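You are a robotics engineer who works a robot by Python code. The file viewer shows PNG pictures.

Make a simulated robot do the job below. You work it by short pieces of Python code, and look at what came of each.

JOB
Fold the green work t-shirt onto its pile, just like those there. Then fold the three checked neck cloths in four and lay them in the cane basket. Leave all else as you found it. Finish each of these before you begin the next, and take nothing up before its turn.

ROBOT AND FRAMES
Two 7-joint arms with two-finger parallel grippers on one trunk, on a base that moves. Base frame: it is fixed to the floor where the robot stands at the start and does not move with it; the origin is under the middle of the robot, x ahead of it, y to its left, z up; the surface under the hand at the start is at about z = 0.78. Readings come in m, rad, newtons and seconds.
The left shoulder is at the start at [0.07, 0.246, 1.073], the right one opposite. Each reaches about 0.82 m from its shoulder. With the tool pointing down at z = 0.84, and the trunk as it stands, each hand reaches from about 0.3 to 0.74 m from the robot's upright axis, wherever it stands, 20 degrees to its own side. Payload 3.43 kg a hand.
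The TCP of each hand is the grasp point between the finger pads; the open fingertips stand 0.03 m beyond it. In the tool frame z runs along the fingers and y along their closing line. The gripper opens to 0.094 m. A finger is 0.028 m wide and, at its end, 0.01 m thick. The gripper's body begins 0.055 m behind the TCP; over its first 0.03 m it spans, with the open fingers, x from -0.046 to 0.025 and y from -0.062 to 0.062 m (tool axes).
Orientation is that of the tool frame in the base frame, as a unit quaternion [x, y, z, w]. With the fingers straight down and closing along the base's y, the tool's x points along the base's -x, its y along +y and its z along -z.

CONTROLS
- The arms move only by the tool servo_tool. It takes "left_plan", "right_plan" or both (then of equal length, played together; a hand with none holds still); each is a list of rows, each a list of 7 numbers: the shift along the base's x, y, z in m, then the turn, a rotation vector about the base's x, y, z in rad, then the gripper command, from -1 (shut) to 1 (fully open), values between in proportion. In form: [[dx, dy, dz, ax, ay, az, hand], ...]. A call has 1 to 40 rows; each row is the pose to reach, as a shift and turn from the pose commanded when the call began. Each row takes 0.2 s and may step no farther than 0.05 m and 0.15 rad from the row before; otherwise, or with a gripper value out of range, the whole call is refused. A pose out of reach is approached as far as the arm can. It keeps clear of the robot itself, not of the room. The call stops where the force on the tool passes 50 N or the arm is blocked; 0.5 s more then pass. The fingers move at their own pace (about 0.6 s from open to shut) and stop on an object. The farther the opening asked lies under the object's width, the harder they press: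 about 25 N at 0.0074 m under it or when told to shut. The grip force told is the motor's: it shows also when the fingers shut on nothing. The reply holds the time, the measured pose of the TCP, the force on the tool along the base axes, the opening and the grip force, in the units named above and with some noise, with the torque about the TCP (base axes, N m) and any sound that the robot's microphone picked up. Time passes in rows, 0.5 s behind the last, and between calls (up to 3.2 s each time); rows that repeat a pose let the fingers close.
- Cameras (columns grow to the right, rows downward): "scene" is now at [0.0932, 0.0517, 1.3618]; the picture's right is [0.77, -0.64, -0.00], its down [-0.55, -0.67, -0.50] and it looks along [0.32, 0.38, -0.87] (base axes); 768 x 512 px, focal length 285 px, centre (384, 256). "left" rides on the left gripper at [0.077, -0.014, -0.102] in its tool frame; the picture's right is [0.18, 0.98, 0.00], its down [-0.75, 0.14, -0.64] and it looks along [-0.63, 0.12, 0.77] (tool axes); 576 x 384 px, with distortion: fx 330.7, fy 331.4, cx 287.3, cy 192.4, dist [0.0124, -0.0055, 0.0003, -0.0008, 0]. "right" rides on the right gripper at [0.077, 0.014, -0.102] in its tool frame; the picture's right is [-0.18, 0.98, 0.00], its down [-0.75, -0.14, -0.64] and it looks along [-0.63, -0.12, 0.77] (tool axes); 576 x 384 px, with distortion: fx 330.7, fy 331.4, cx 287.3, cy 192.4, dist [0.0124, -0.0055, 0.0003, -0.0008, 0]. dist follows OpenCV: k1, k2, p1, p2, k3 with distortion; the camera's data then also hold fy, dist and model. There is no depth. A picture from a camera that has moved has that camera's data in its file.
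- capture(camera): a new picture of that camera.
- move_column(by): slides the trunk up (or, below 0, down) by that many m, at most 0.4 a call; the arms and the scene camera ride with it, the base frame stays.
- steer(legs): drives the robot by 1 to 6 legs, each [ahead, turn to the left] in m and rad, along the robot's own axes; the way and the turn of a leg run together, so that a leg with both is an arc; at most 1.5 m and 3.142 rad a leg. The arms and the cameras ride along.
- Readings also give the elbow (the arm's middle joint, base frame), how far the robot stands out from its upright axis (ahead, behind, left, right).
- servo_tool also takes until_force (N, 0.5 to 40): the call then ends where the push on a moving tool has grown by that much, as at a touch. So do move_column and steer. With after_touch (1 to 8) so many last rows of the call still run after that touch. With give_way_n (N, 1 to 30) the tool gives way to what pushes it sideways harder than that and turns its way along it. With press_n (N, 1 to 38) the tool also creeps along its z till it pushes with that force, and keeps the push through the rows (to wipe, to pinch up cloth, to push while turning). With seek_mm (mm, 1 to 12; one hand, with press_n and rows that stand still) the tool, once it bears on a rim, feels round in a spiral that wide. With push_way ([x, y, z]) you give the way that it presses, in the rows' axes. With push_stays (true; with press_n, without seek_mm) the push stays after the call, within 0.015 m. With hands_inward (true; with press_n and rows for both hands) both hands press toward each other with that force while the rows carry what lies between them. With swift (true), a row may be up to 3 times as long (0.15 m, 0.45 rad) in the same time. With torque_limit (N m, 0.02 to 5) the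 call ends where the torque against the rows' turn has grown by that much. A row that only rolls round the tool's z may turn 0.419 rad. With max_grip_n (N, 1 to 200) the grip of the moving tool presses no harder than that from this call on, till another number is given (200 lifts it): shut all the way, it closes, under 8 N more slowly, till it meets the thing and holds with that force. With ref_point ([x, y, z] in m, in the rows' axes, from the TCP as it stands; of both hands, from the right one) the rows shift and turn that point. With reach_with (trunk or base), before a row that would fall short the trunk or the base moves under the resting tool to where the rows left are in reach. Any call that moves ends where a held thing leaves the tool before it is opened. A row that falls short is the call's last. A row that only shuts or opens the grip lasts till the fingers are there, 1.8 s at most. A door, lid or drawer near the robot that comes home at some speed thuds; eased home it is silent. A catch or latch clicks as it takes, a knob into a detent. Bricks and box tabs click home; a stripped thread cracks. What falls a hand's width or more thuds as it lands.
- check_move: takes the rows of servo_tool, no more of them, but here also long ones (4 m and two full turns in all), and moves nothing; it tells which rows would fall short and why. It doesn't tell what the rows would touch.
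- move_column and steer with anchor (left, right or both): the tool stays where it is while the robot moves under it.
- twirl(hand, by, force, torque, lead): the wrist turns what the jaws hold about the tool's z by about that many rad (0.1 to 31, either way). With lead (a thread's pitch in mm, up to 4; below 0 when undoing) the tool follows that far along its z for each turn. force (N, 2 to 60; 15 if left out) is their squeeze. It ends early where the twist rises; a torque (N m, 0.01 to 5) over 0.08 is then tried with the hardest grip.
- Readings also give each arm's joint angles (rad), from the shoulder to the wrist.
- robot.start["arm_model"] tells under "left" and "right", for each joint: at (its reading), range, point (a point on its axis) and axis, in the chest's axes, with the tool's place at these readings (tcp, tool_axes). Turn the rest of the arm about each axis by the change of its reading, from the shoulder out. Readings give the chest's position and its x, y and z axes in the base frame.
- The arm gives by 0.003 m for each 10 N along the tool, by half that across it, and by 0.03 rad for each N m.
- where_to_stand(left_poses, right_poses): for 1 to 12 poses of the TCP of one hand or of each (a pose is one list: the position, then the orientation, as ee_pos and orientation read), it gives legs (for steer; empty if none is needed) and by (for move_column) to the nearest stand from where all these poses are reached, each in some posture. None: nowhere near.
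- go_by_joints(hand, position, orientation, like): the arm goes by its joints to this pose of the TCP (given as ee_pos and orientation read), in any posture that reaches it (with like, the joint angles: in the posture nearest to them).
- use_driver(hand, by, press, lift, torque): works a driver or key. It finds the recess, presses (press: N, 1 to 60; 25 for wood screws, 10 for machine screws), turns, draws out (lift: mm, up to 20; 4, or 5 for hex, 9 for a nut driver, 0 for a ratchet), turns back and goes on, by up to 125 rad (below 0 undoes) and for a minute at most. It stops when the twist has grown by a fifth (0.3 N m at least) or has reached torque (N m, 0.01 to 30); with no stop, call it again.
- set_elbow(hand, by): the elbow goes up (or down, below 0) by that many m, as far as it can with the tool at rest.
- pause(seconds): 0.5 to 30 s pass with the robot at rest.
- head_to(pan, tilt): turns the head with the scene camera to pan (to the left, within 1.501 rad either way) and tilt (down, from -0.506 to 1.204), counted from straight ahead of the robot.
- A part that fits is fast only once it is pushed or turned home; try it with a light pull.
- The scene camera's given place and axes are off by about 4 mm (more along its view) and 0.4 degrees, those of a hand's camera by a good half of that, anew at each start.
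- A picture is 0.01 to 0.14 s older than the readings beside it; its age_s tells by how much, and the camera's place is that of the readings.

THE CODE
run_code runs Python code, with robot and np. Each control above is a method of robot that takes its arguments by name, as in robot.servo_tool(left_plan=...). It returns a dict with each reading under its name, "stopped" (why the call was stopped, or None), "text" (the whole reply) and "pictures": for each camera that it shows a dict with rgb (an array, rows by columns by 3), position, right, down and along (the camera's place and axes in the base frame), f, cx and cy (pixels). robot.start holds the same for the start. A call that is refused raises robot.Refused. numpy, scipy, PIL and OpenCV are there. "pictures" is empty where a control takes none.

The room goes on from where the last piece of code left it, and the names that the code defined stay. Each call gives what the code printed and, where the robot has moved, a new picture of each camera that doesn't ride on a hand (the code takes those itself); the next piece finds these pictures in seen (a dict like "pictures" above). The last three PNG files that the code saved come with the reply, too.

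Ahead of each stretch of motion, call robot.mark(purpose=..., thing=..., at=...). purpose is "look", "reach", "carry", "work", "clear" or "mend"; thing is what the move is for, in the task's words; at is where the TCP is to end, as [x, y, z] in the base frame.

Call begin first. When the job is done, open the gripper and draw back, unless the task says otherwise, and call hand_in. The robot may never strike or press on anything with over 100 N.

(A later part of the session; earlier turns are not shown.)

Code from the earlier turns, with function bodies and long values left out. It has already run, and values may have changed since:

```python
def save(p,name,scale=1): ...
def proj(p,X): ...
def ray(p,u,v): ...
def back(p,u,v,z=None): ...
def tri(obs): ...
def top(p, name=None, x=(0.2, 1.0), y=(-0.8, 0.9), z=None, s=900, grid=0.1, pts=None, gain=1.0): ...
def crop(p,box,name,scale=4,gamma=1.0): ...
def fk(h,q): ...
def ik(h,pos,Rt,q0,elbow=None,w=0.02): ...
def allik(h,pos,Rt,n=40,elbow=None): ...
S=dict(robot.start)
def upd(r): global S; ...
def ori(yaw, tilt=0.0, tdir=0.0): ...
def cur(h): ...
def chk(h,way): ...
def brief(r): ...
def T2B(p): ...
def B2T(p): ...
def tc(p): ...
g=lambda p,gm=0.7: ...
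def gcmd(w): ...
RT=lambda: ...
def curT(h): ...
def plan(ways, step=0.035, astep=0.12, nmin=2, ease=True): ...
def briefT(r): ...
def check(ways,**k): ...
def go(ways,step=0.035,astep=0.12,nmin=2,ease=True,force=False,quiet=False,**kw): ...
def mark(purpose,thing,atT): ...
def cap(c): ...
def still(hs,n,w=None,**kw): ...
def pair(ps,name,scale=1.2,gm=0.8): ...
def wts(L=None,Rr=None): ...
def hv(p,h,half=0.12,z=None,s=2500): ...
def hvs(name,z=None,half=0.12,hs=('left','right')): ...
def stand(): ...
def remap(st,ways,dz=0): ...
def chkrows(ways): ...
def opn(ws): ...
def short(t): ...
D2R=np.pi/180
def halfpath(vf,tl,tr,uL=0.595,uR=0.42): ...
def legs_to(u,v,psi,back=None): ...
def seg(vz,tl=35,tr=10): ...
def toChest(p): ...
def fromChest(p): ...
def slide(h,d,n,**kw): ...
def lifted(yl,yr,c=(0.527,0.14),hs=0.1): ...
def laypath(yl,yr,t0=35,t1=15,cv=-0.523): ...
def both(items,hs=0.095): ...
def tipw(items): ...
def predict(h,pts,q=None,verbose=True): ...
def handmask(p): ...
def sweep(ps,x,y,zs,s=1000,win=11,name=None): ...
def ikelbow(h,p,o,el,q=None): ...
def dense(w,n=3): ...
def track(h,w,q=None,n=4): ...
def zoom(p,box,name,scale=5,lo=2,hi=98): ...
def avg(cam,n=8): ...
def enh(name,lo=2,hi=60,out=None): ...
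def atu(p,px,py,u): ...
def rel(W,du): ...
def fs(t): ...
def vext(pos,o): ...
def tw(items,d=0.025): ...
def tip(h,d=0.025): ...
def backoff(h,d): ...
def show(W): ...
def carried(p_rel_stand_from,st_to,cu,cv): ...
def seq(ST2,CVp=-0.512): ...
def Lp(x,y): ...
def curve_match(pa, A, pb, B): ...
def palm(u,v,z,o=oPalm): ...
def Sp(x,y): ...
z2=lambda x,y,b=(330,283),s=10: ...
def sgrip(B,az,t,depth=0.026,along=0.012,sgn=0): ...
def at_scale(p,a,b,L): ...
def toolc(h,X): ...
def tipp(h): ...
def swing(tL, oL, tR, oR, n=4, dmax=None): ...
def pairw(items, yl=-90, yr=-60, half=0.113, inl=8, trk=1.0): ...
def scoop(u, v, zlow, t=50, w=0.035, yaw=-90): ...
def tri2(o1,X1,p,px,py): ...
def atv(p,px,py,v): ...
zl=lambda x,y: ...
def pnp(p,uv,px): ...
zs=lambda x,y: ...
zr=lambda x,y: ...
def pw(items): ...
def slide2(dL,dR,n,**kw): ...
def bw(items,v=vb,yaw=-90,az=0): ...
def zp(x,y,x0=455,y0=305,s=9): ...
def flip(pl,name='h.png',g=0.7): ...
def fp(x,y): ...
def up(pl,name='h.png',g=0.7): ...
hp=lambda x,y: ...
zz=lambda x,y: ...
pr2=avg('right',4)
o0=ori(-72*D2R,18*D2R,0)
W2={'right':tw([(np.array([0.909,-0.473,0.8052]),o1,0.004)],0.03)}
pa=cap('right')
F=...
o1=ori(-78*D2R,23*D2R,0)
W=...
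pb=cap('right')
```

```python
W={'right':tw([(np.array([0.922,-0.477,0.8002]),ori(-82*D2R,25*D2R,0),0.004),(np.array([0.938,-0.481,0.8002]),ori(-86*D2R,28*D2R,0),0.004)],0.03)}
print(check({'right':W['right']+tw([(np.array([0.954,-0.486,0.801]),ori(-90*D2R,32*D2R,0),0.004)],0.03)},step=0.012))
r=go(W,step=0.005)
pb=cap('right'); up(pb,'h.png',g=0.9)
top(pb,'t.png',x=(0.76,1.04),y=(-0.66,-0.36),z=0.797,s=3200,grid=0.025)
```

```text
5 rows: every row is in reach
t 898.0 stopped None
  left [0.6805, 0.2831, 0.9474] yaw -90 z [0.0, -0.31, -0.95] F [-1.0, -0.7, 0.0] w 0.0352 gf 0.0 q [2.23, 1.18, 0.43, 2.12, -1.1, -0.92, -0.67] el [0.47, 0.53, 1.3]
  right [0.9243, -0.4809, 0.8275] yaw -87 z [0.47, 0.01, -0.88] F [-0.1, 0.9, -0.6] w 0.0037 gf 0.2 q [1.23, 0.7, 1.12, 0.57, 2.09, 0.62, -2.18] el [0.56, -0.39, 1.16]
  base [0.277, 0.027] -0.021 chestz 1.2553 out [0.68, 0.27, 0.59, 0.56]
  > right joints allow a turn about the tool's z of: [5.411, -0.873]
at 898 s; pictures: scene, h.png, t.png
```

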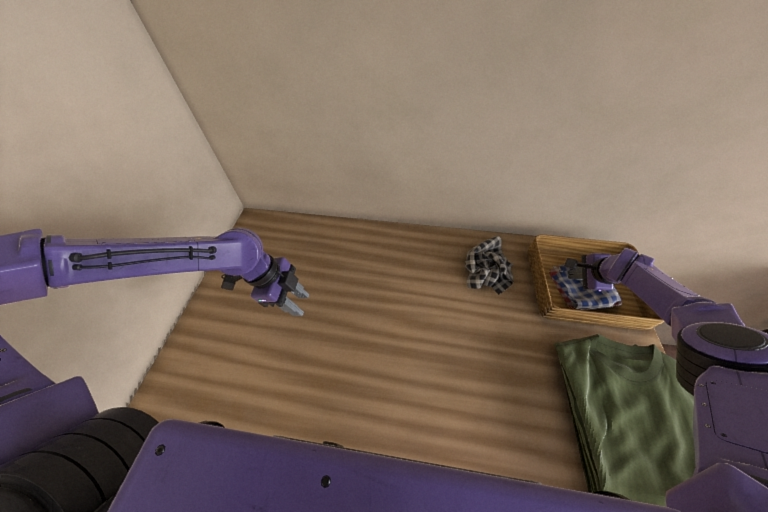

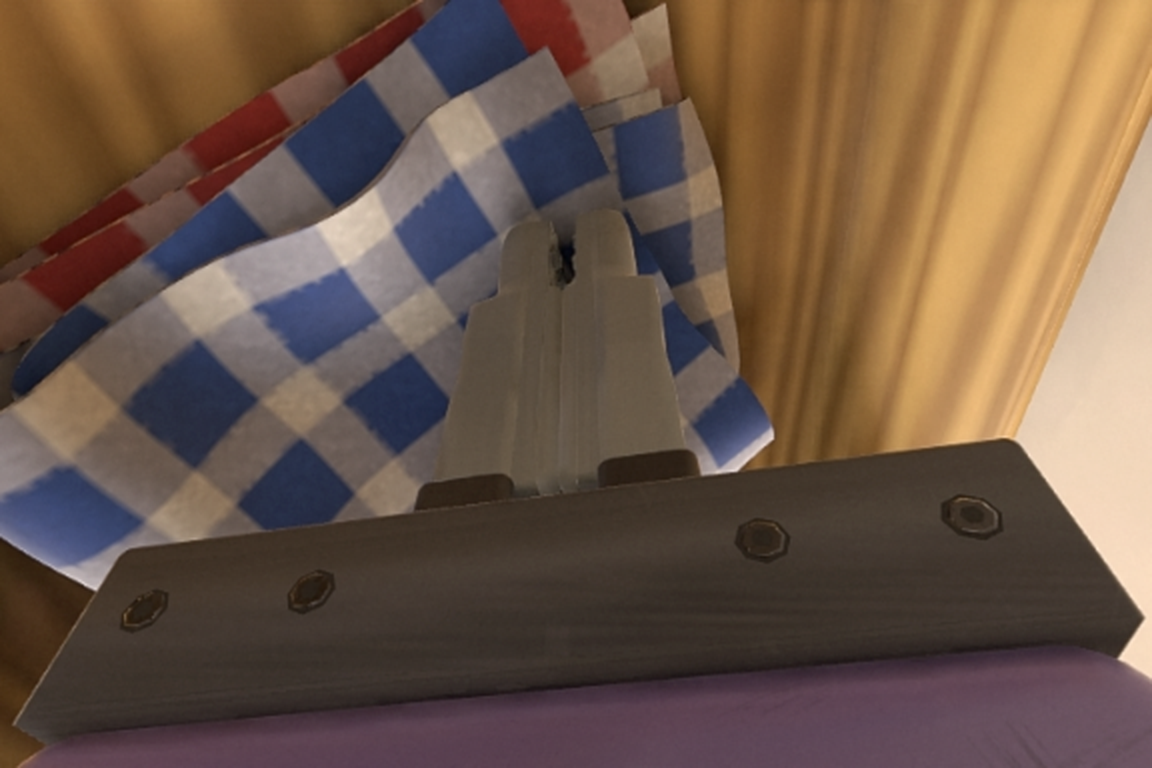

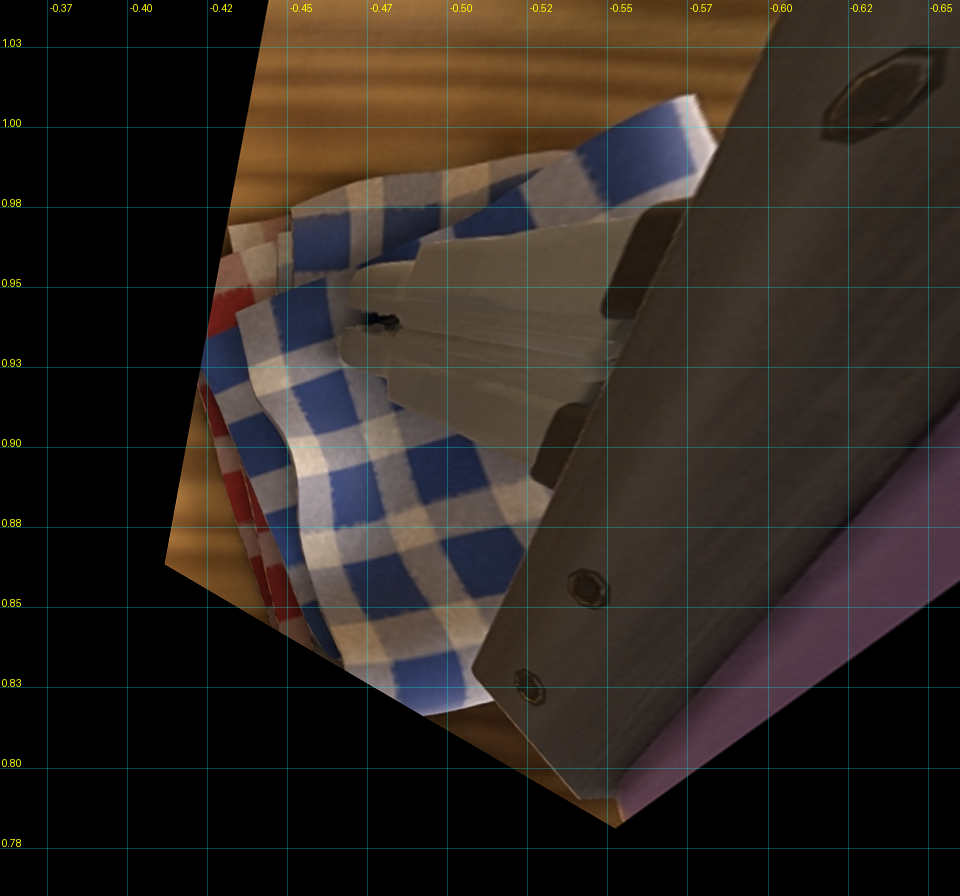

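```python
W={'right':tw([(np.array([0.939,-0.481,0.8026]),ori(-86*D2R,29*D2R,0),0.004),(np.array([0.953,-0.487,0.8026]),ori(-90*D2R,30*D2R,0),0.004)],0.03)}
print(check({'right':W['right']+tw([(np.array([0.968,-0.492,0.8035]),ori(-93*D2R,35*D2R,0),0.004)],0.03)},step=0.012))
r=go(W,step=0.004)
print(tipp('right').round(4))
pb=cap('right'); up(pb,'h.png',g=0.9)
top(pb,'t.png',x=(0.76,1.04),y=(-0.66,-0.36),z=0.797,s=3200,grid=0.025)
```

```text
5 rows: right hand would fall short: row 5 (row 5: the arm is stretched; short by 0.005 m and 0.017 rad; the last pose is in reach with the trunk moved by -0.15 m; with reach_with the robot looks for a place from which the rows are in reach)
t 900.5 stopped None
  left [0.6804, 0.283, 0.9475] yaw -90 z [0.0, -0.31, -0.95] F [-0.6, -0.6, -0.2] w 0.0352 gf 0.1 q [2.23, 1.18, 0.43, 2.12, -1.1, -0.92, -0.67] el [0.47, 0.53, 1.3]
  right [0.9376, -0.4865, 0.8285] yaw -90 z [0.5, -0.0, -0.86] F [0.2, 1.5, -1.0] w 0.0037 gf 1.1 q [1.17, 0.61, 1.2, 0.38, 2.15, 0.65, -2.26] el [0.57, -0.37, 1.14]
  base [0.277, 0.027] -0.021 chestz 1.2553 out [0.7, 0.27, 0.59, 0.56]
  > right joints allow a turn about the tool's z of: [5.411, -0.698]
[ 0.953 -0.487  0.803]
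at 900 s; pictures: scene, h.png, t.png
```

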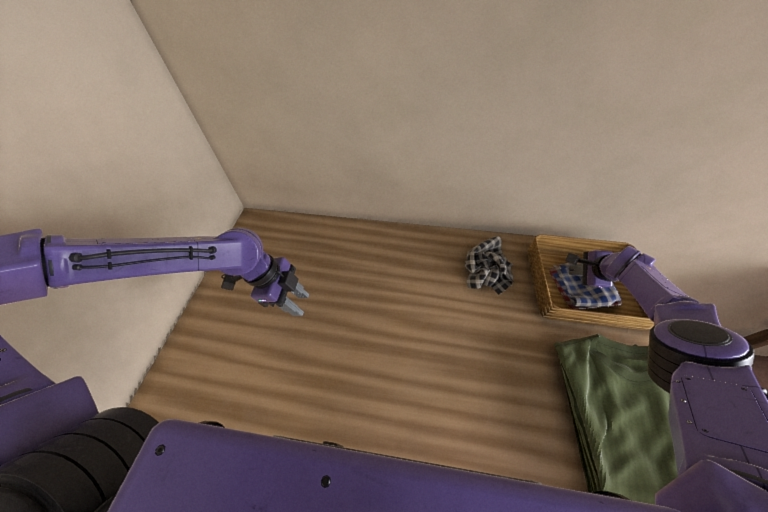

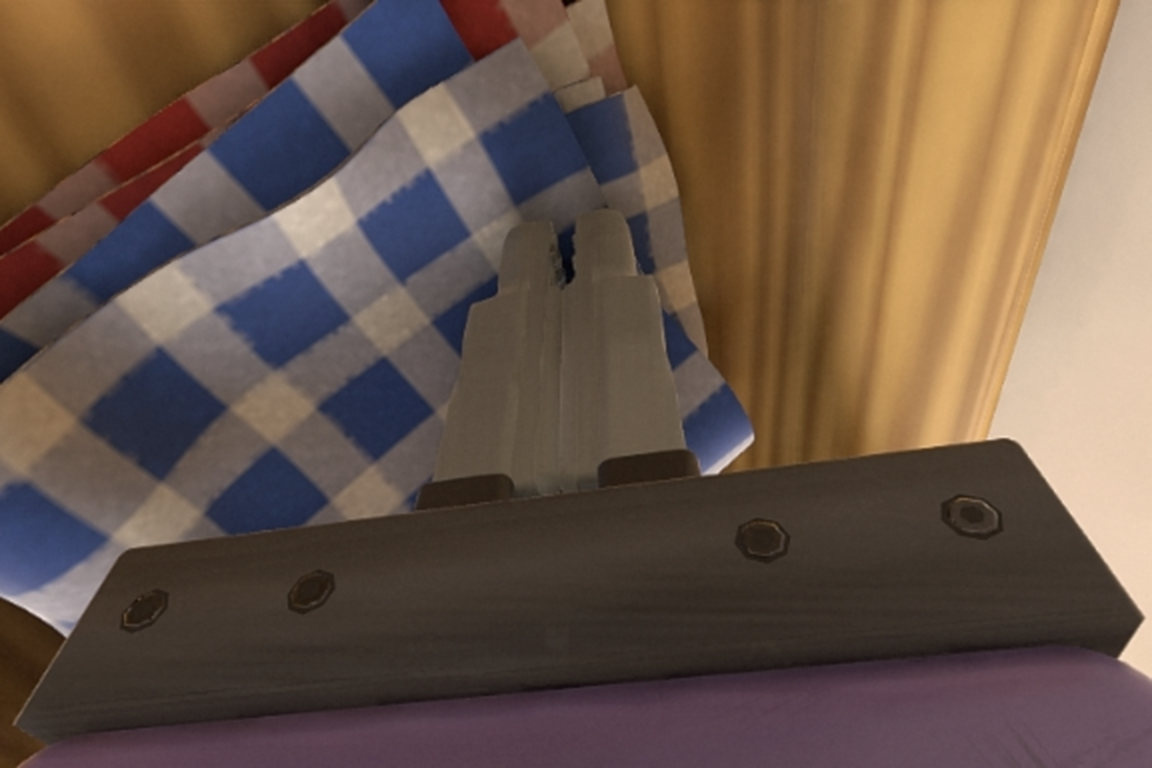

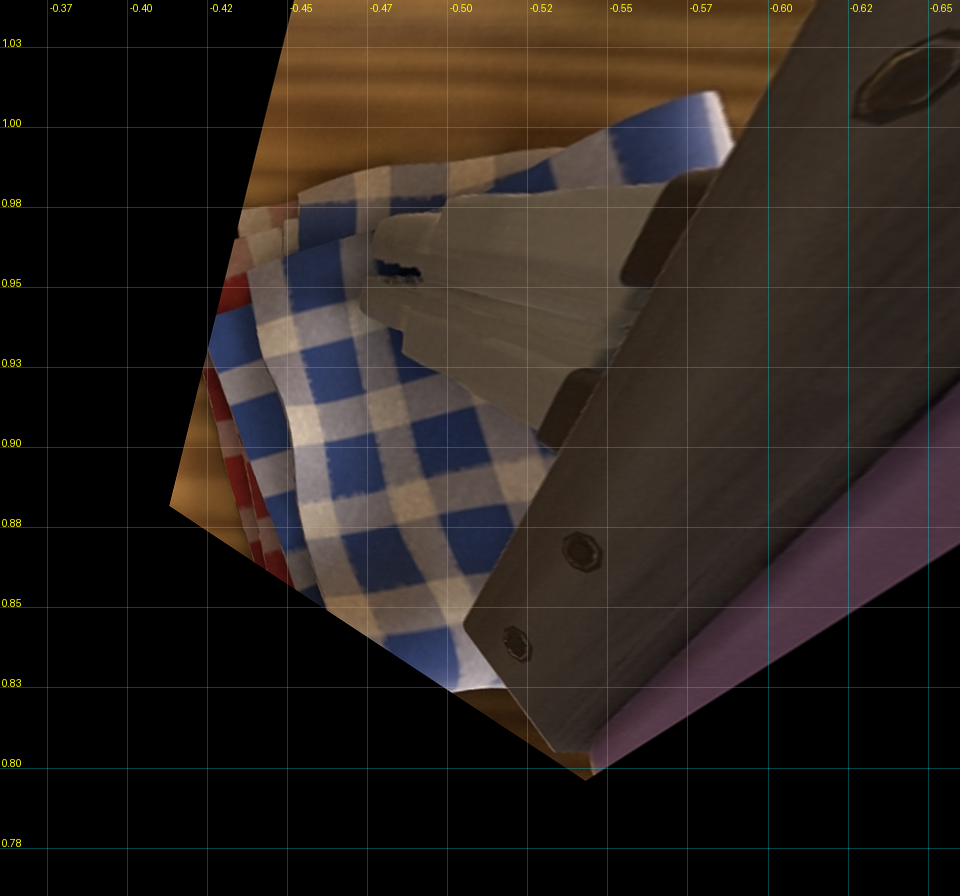

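```python
W={'right':tw([(np.array([0.948,-0.487,0.825]),ori(-90*D2R,30*D2R,0),0.004),(np.array([0.915,-0.445,0.90]),ori(-90*D2R,20*D2R,0),0.06)],0.03)}
r=go(W,step=0.02)
pb=avg('right',3); up(pb,'h.png',g=0.9)
top(pb,'t.png',x=(0.76,1.04),y=(-0.66,-0.36),z=0.797,s=3200,grid=0.025)
p=avg('scene',12); zoom(p,(538,250,638,320),'z.png',10)
```

```text
t 902.6 stopped None
  left [0.6805, 0.2831, 0.9473] yaw -90 z [0.0, -0.31, -0.95] F [-0.8, -0.8, -0.1] w 0.0352 gf 0.1 q [2.22, 1.18, 0.43, 2.12, -1.1, -0.92, -0.67] el [0.47, 0.53, 1.3]
  right [0.9055, -0.4466, 0.9269] yaw -90 z [0.34, -0.0, -0.94] F [0.9, 0.3, -1.5] w 0.0599 gf 0.0 q [1.71, 0.85, 0.78, 1.06, 1.81, 0.81, -1.75] el [0.55, -0.43, 1.26]
  base [0.277, 0.027] -0.021 chestz 1.2558 out [0.69, 0.27, 0.59, 0.53]
  > right joints allow a turn about the tool's z of: [5.061, -1.222]
at 903 s; pictures: scene, h.png, t.png, z.png
```

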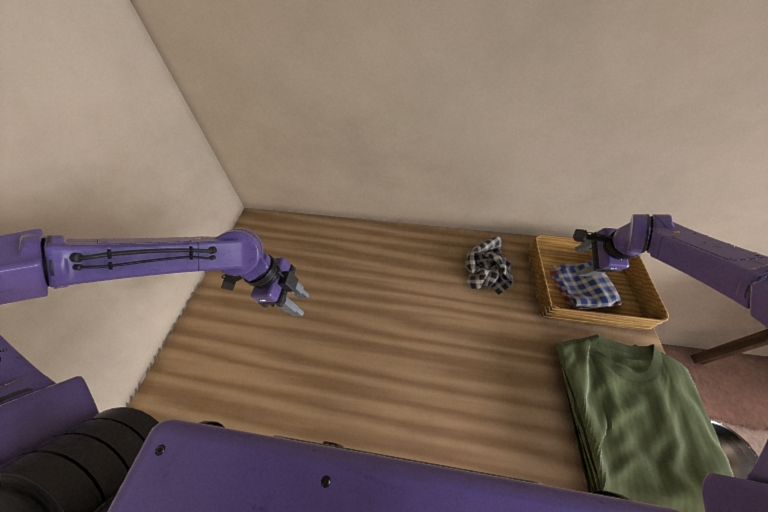

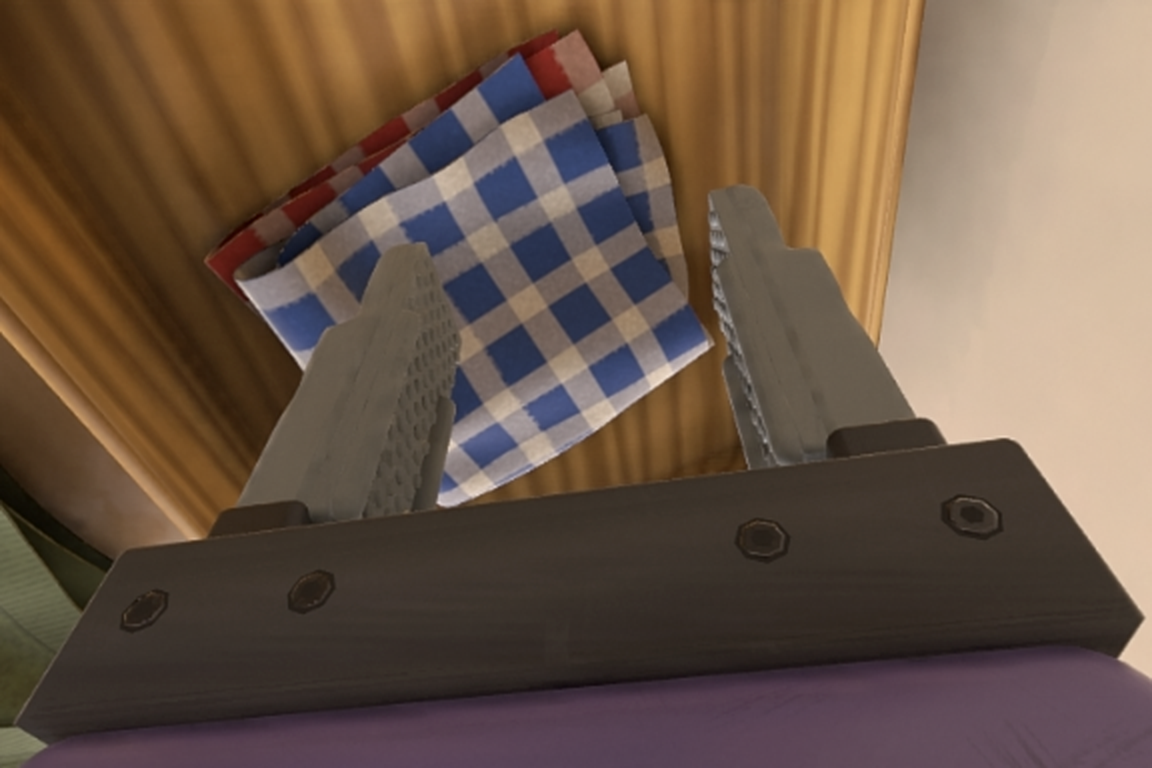

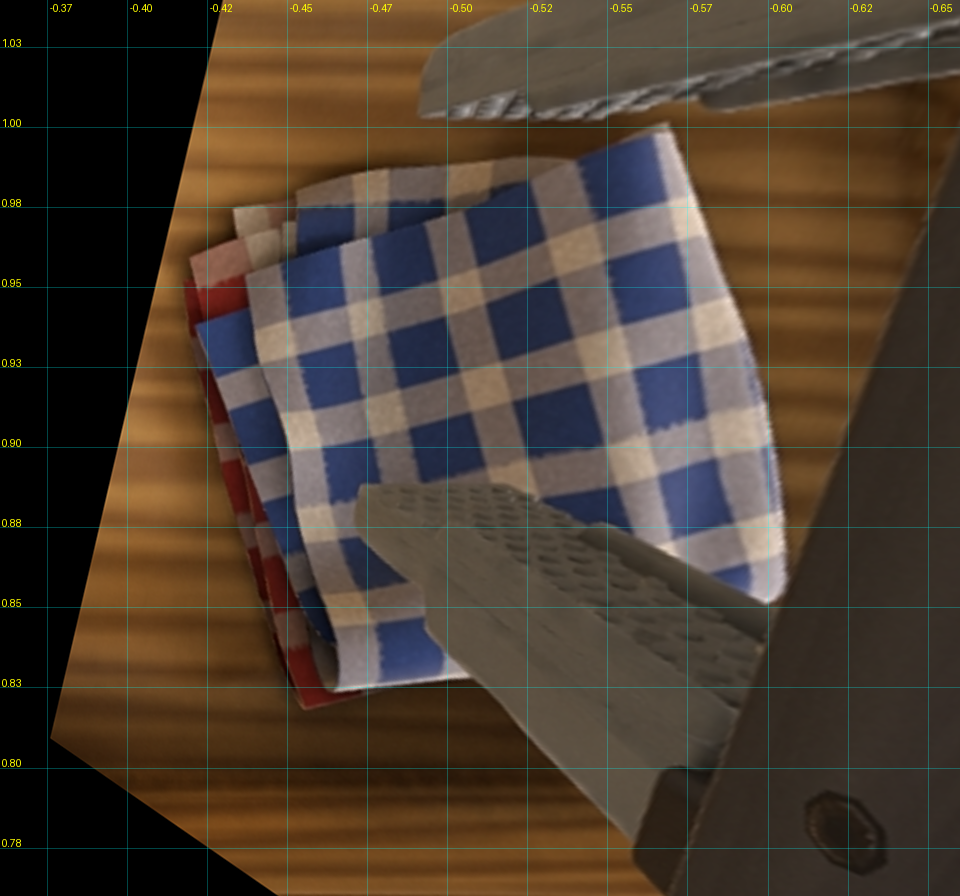

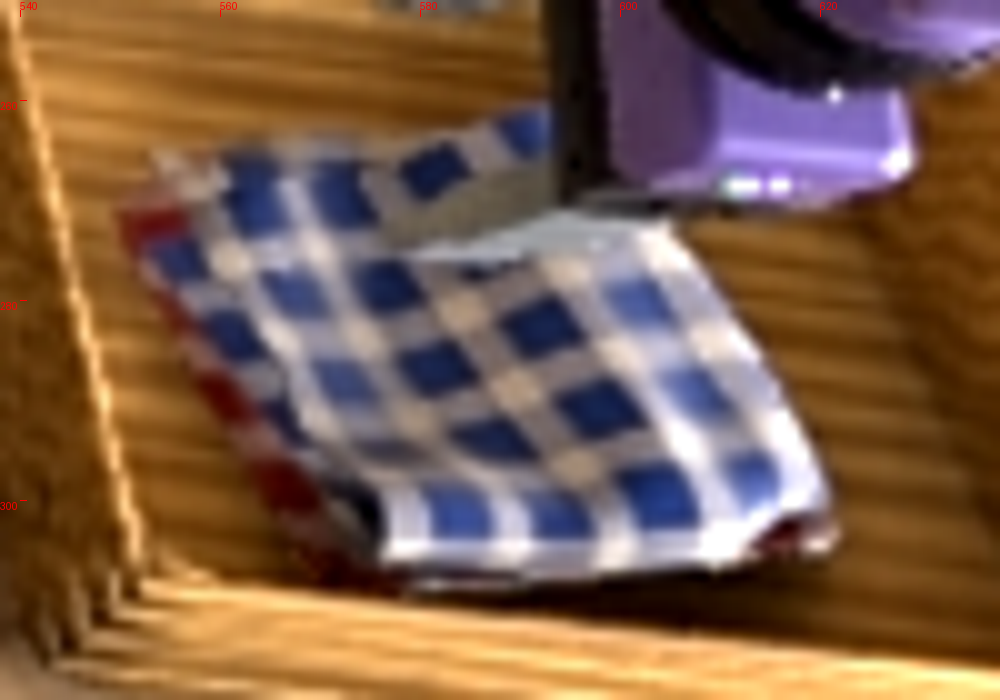

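```python
oS=ori(-80*D2R,22*D2R,0)
def stroke(pts,step=0.004,o_=None):
    r=go({'right':tw([(np.array(q),o_ or oS,0.004) for q in pts],0.03)},step=step,quiet=True)
    print(tipp('right').round(4),S['right_wrist_force'])
    pb=cap('right'); up(pb,'h.png',g=0.9)
    top(pb,'t.png',x=(0.86,1.02),y=(-0.54,-0.38),z=0.793,s=5500,grid=0.01)
    return pb
r=go({'right':tw([(np.array([0.914,-0.433,0.83]),oS,0.004),(np.array([0.916,-0.4325,0.803]),oS,0.004)],0.03)},step=0.015,quiet=True)
pb=cap('right'); top(pb,'t0.png',x=(0.86,1.02),y=(-0.54,-0.38),z=0.793,s=5500,grid=0.01)
pb=stroke([(0.917,-0.4325,0.7978),(0.924,-0.4325,0.7978)])
```

```text
[ 0.925 -0.432  0.798] [0.2, 0.8, -1.0]
at 907 s; pictures: scene, t0.png, h.png, t.png
```

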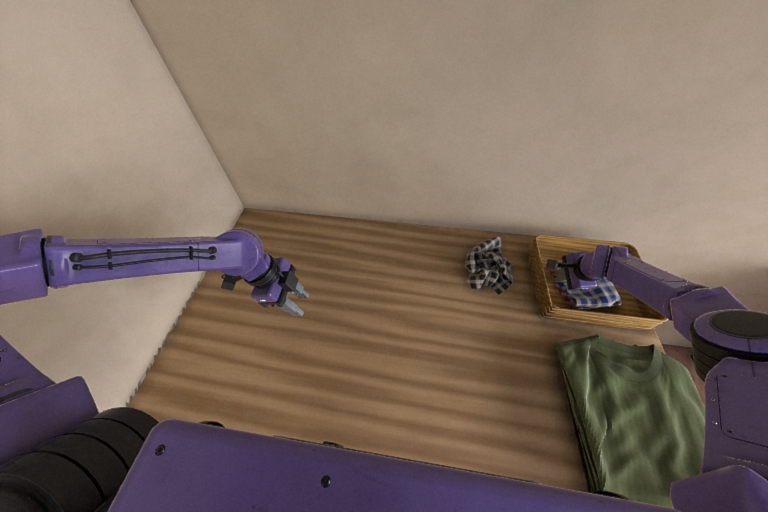

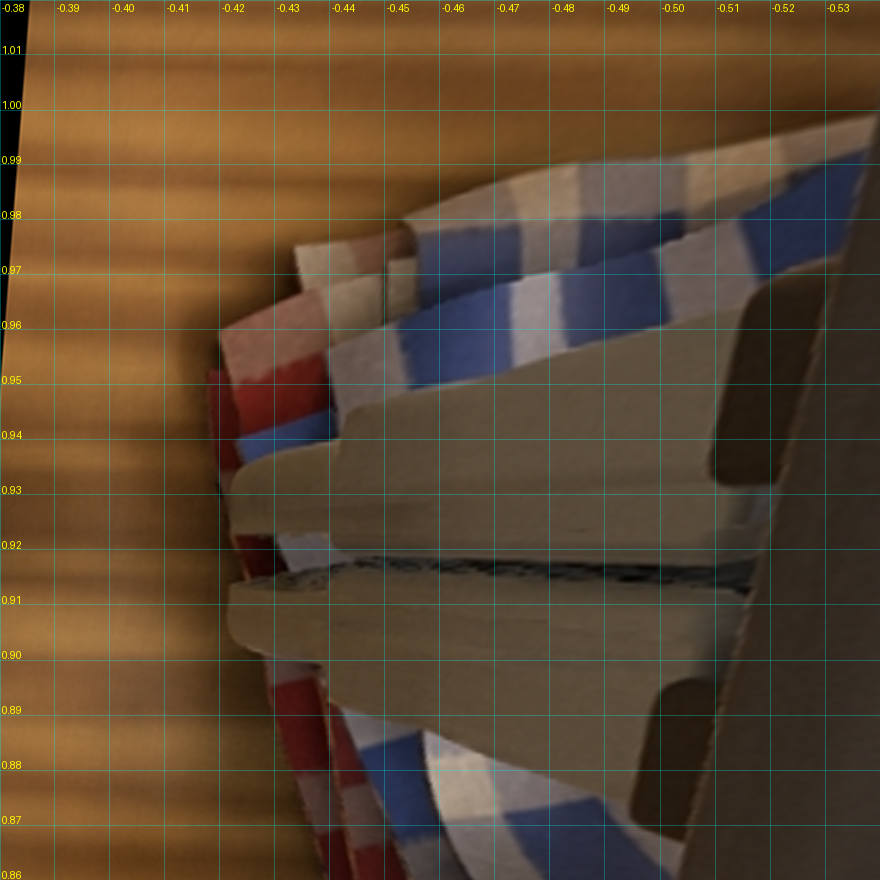

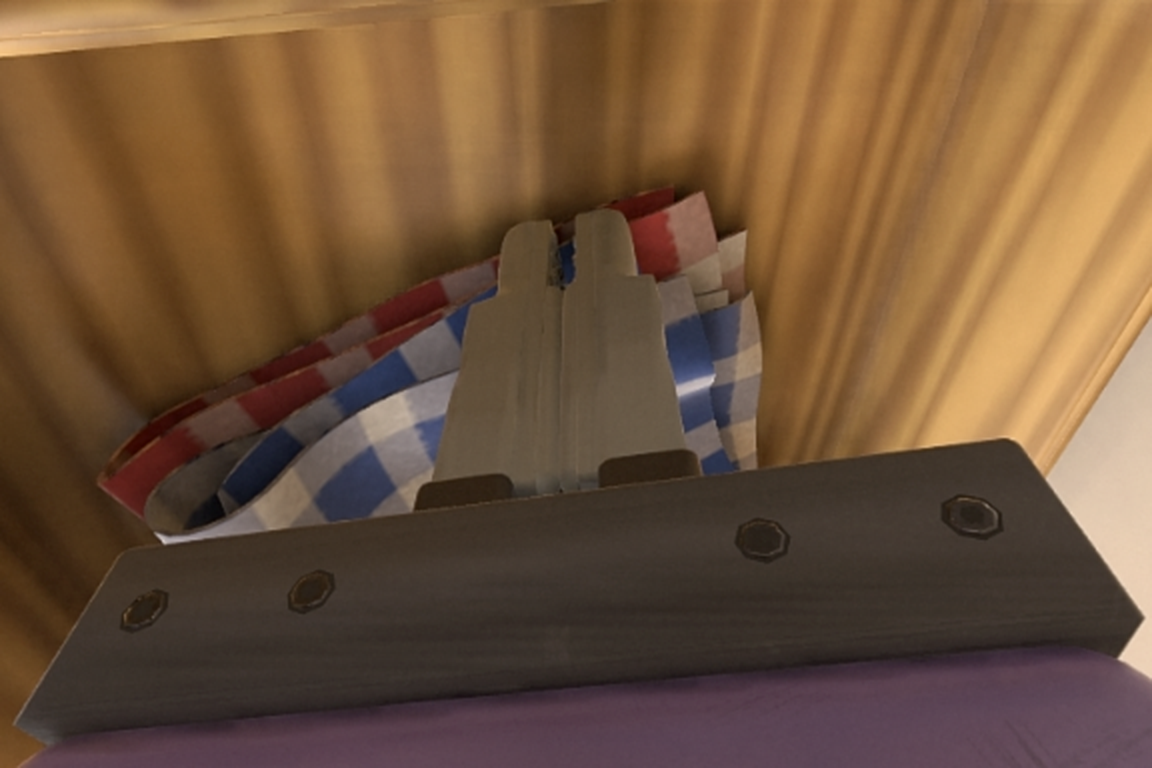

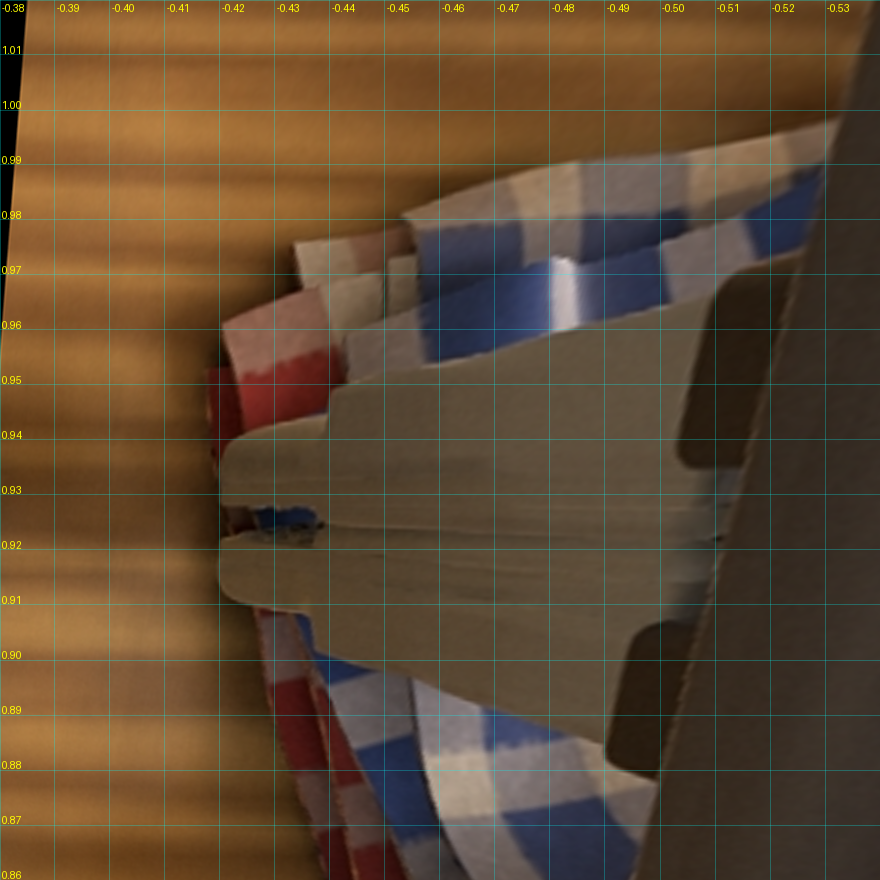

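```python
pb=stroke([(0.9245,-0.4315,0.7966),(0.931,-0.4315,0.7966)])
```

```text
[ 0.931 -0.431  0.797] [0.3, 0.2, -0.7]
at 908 s; pictures: scene, h.png, t.png
```

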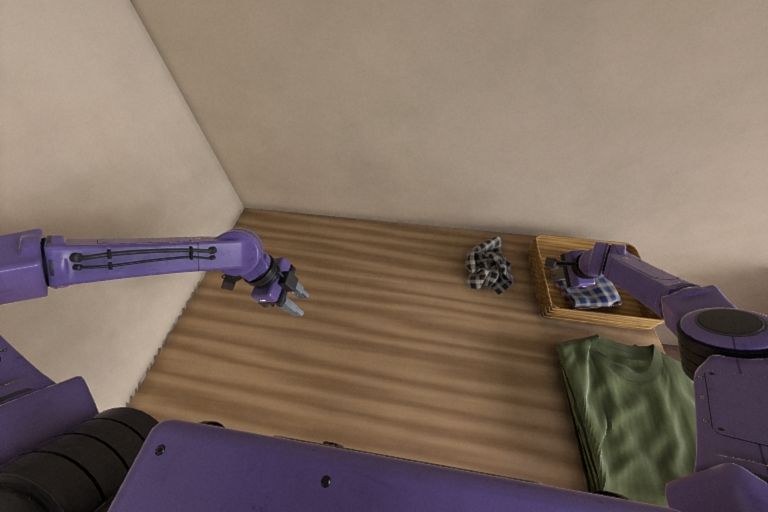

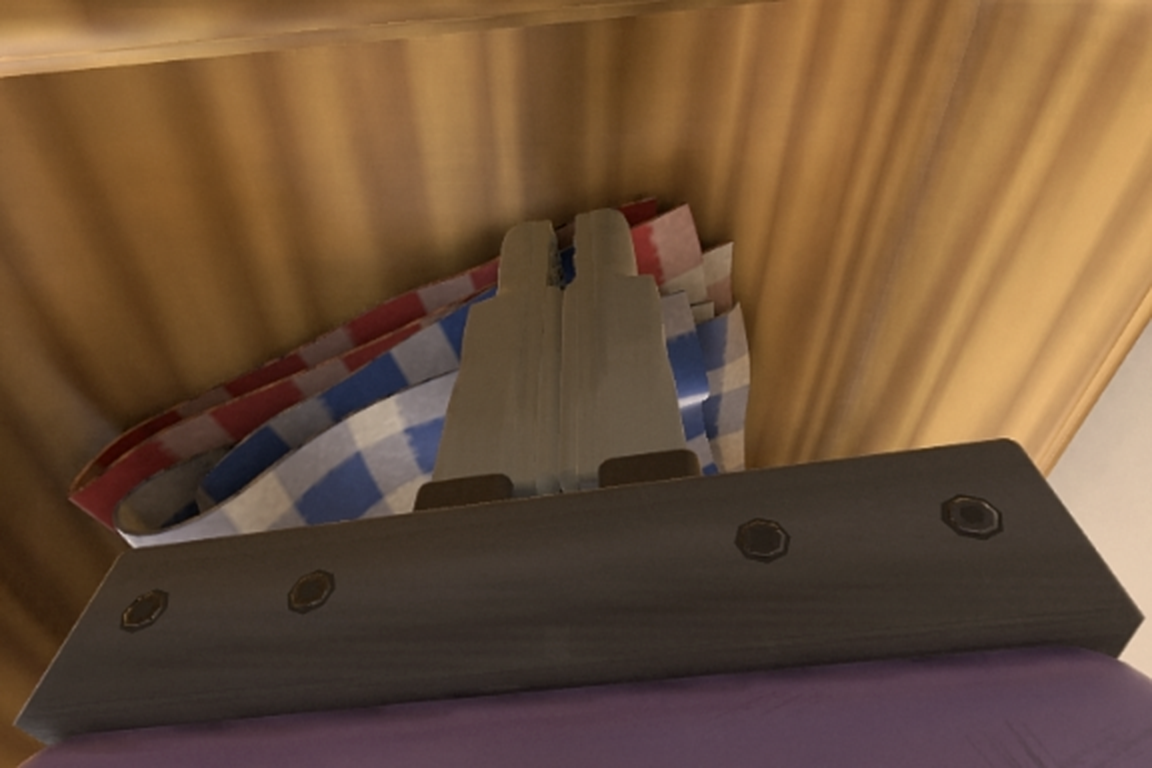

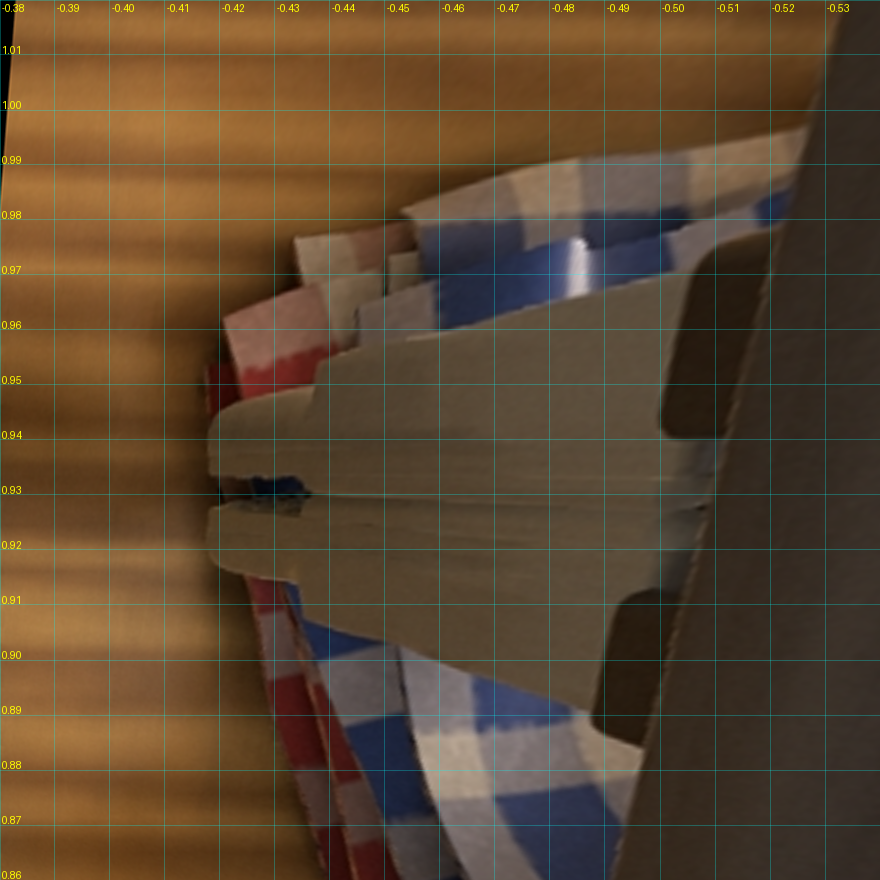

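```python
oS=ori(-81*D2R,24*D2R,0)
print(check({'right':tw([(np.array([0.949,-0.435,0.7968]),oS,0.004)],0.03)}))
pb=stroke([(0.949,-0.435,0.7968)])
```

```text
3 rows: every row is in reach
[ 0.949 -0.436  0.797] [0.4, 0.8, -1.0]
at 910 s; pictures: scene, h.png, t.png
```

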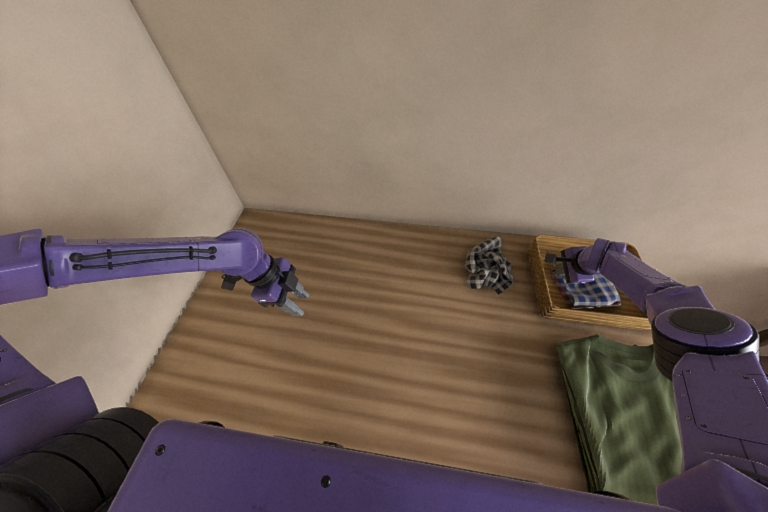

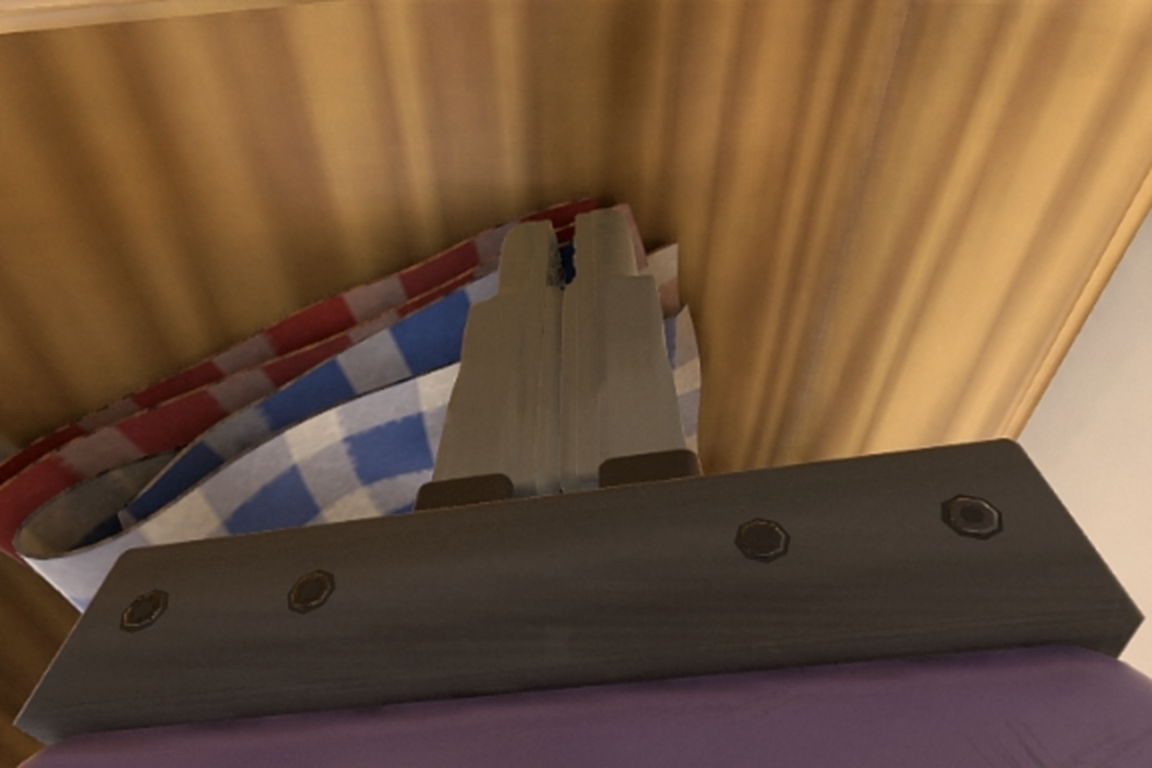

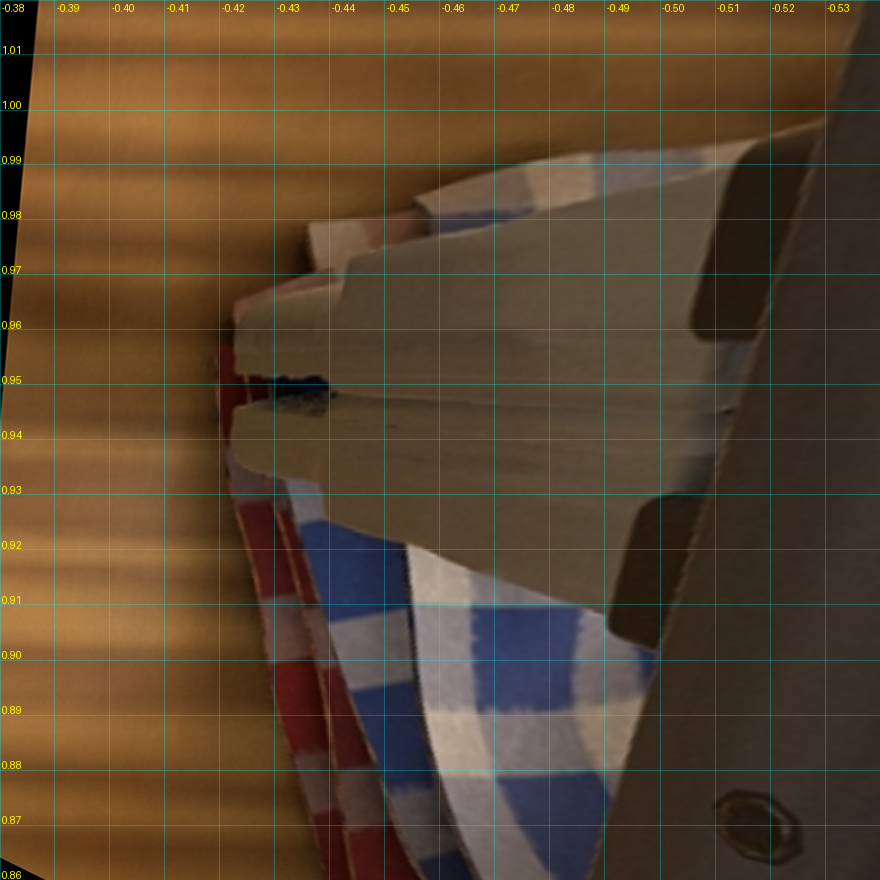

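```python
mark('clear','blue neck cloth',(0.90,-0.44,0.93))
W={'right':tw([(np.array([0.946,-0.435,0.82]),oS,0.004),(np.array([0.915,-0.43,0.90]),ori(-90*D2R,20*D2R,0),0.06)],0.03)}
r=go(W,step=0.02)
pb=avg('right',3); up(pb,'h.png',g=0.9)
top(pb,'t.png',x=(0.76,1.04),y=(-0.66,-0.36),z=0.795,s=3200,grid=0.025)
p=avg('scene',20); zoom(p,(455,228,525,302),'z.png',13)
top(p,'t2.png',x=(0.8,1.12),y=(-0.36,-0.10),z=0.795,s=3000,grid=0.025)
```

```text
t 912.4 stopped None
  left [0.6805, 0.2831, 0.9474] yaw -90 z [0.0, -0.31, -0.95] F [-1.1, -0.8, -0.1] w 0.0352 gf 0.0 q [2.23, 1.18, 0.43, 2.12, -1.1, -0.92, -0.67] el [0.47, 0.53, 1.3]
  right [0.9048, -0.4304, 0.9272] yaw -90 z [0.34, -0.0, -0.94] F [1.3, 0.4, -1.3] w 0.0603 gf 0.0 q [1.74, 0.84, 0.75, 1.12, 1.78, 0.78, -1.66] el [0.55, -0.43, 1.26]
  base [0.277, 0.027] -0.021 chestz 1.2554 out [0.69, 0.27, 0.59, 0.52]
  > right joints allow a turn about the tool's z of: [5.061, -1.222]
at 912 s; pictures: scene, t.png, z.png, t2.png
```

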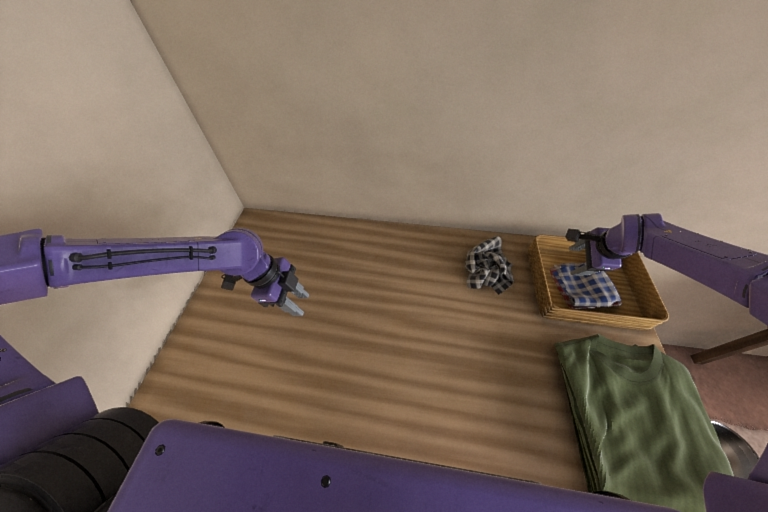

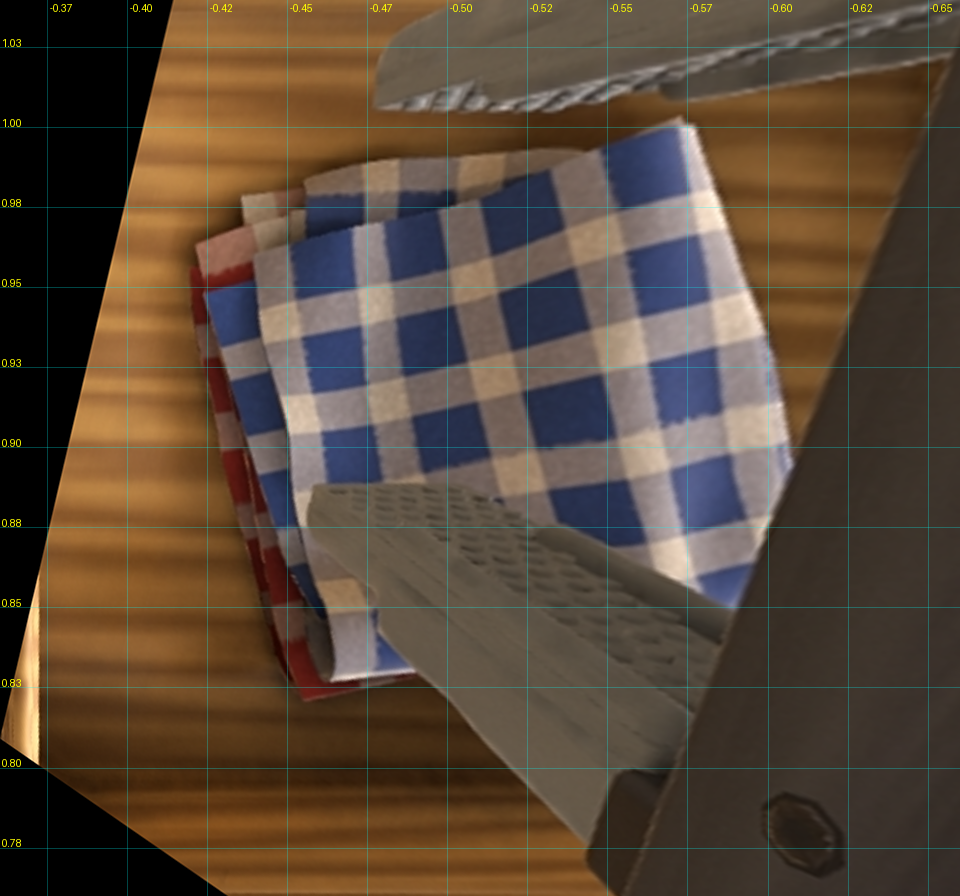

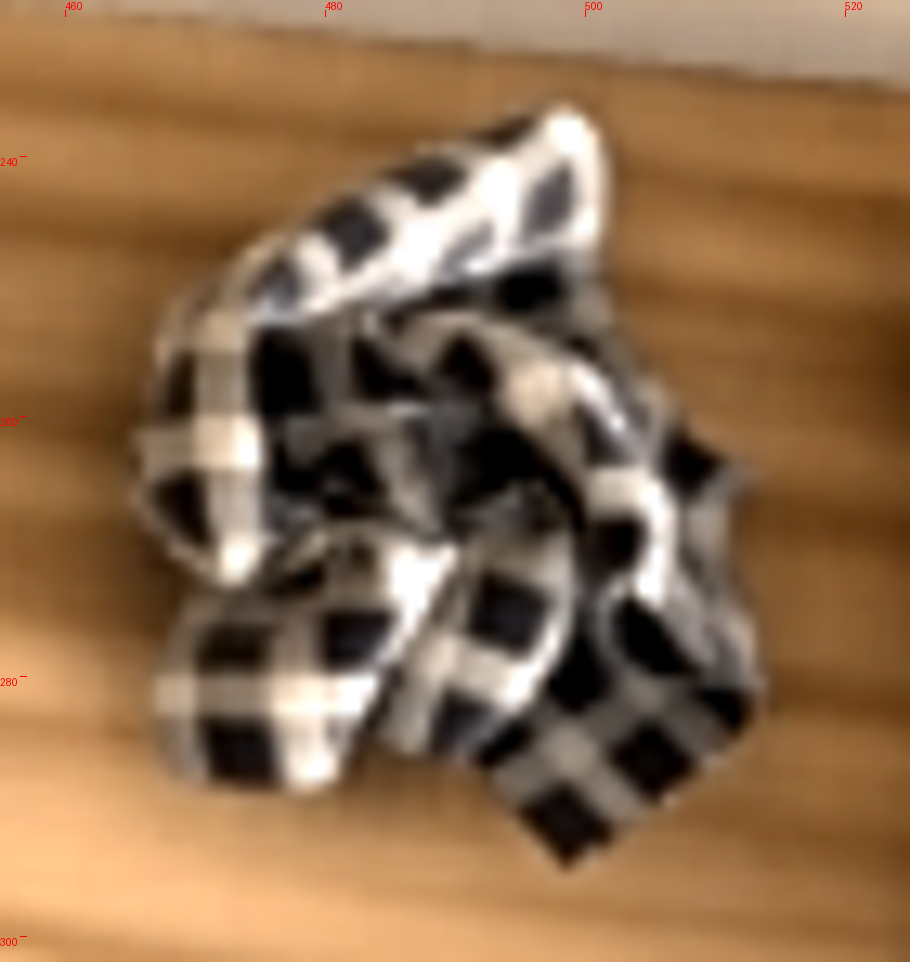

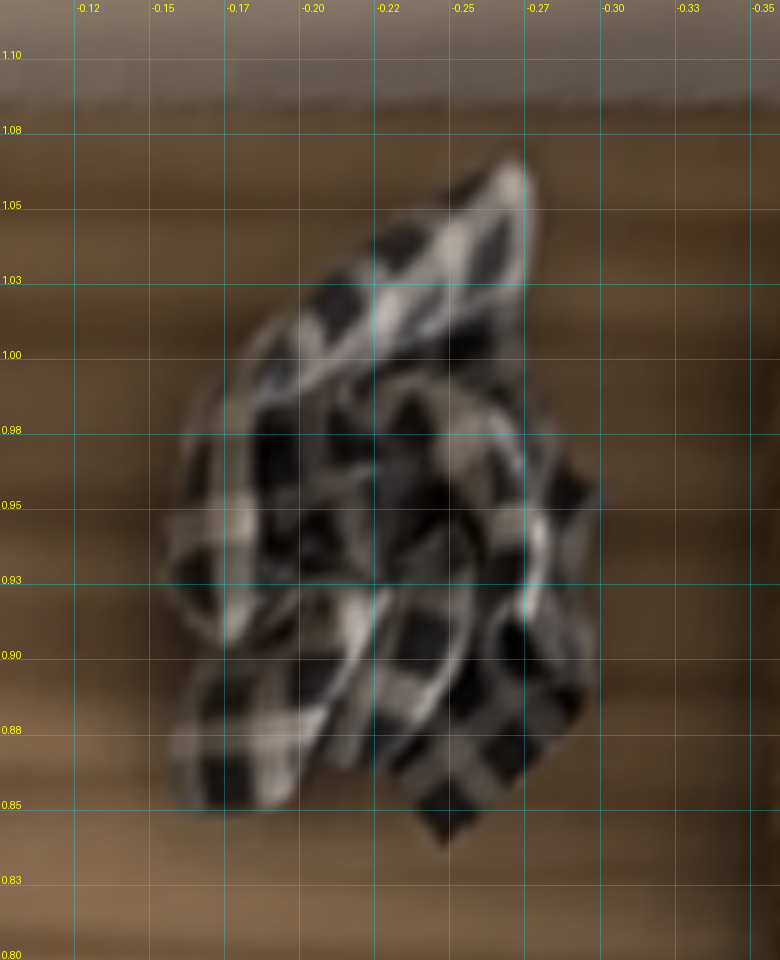

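```python
mark('reach','black neck cloth',(0.86,-0.18,0.83))
r=go({'right':tw([(np.array([0.90,-0.235,0.905]),ori(-90*D2R,14*D2R,0),0.06)],0.03)},step=0.035,quiet=True)
pa=cap('right'); up(pa,'h0.png',g=0.7)
r=go({'right':tw([(np.array([0.87,-0.15,0.89]),ori(-90*D2R,8*D2R,0),0.06)],0.03)},step=0.035,quiet=True)
pb=cap('right'); up(pb,'h.png',g=0.7)
top(pb,'t.png',x=(0.8,1.08),y=(-0.34,-0.10),z=0.80,s=3400,grid=0.025,gain=1.5)
```

```text
at 916 s; pictures: scene, h0.png, h.png, t.png
```

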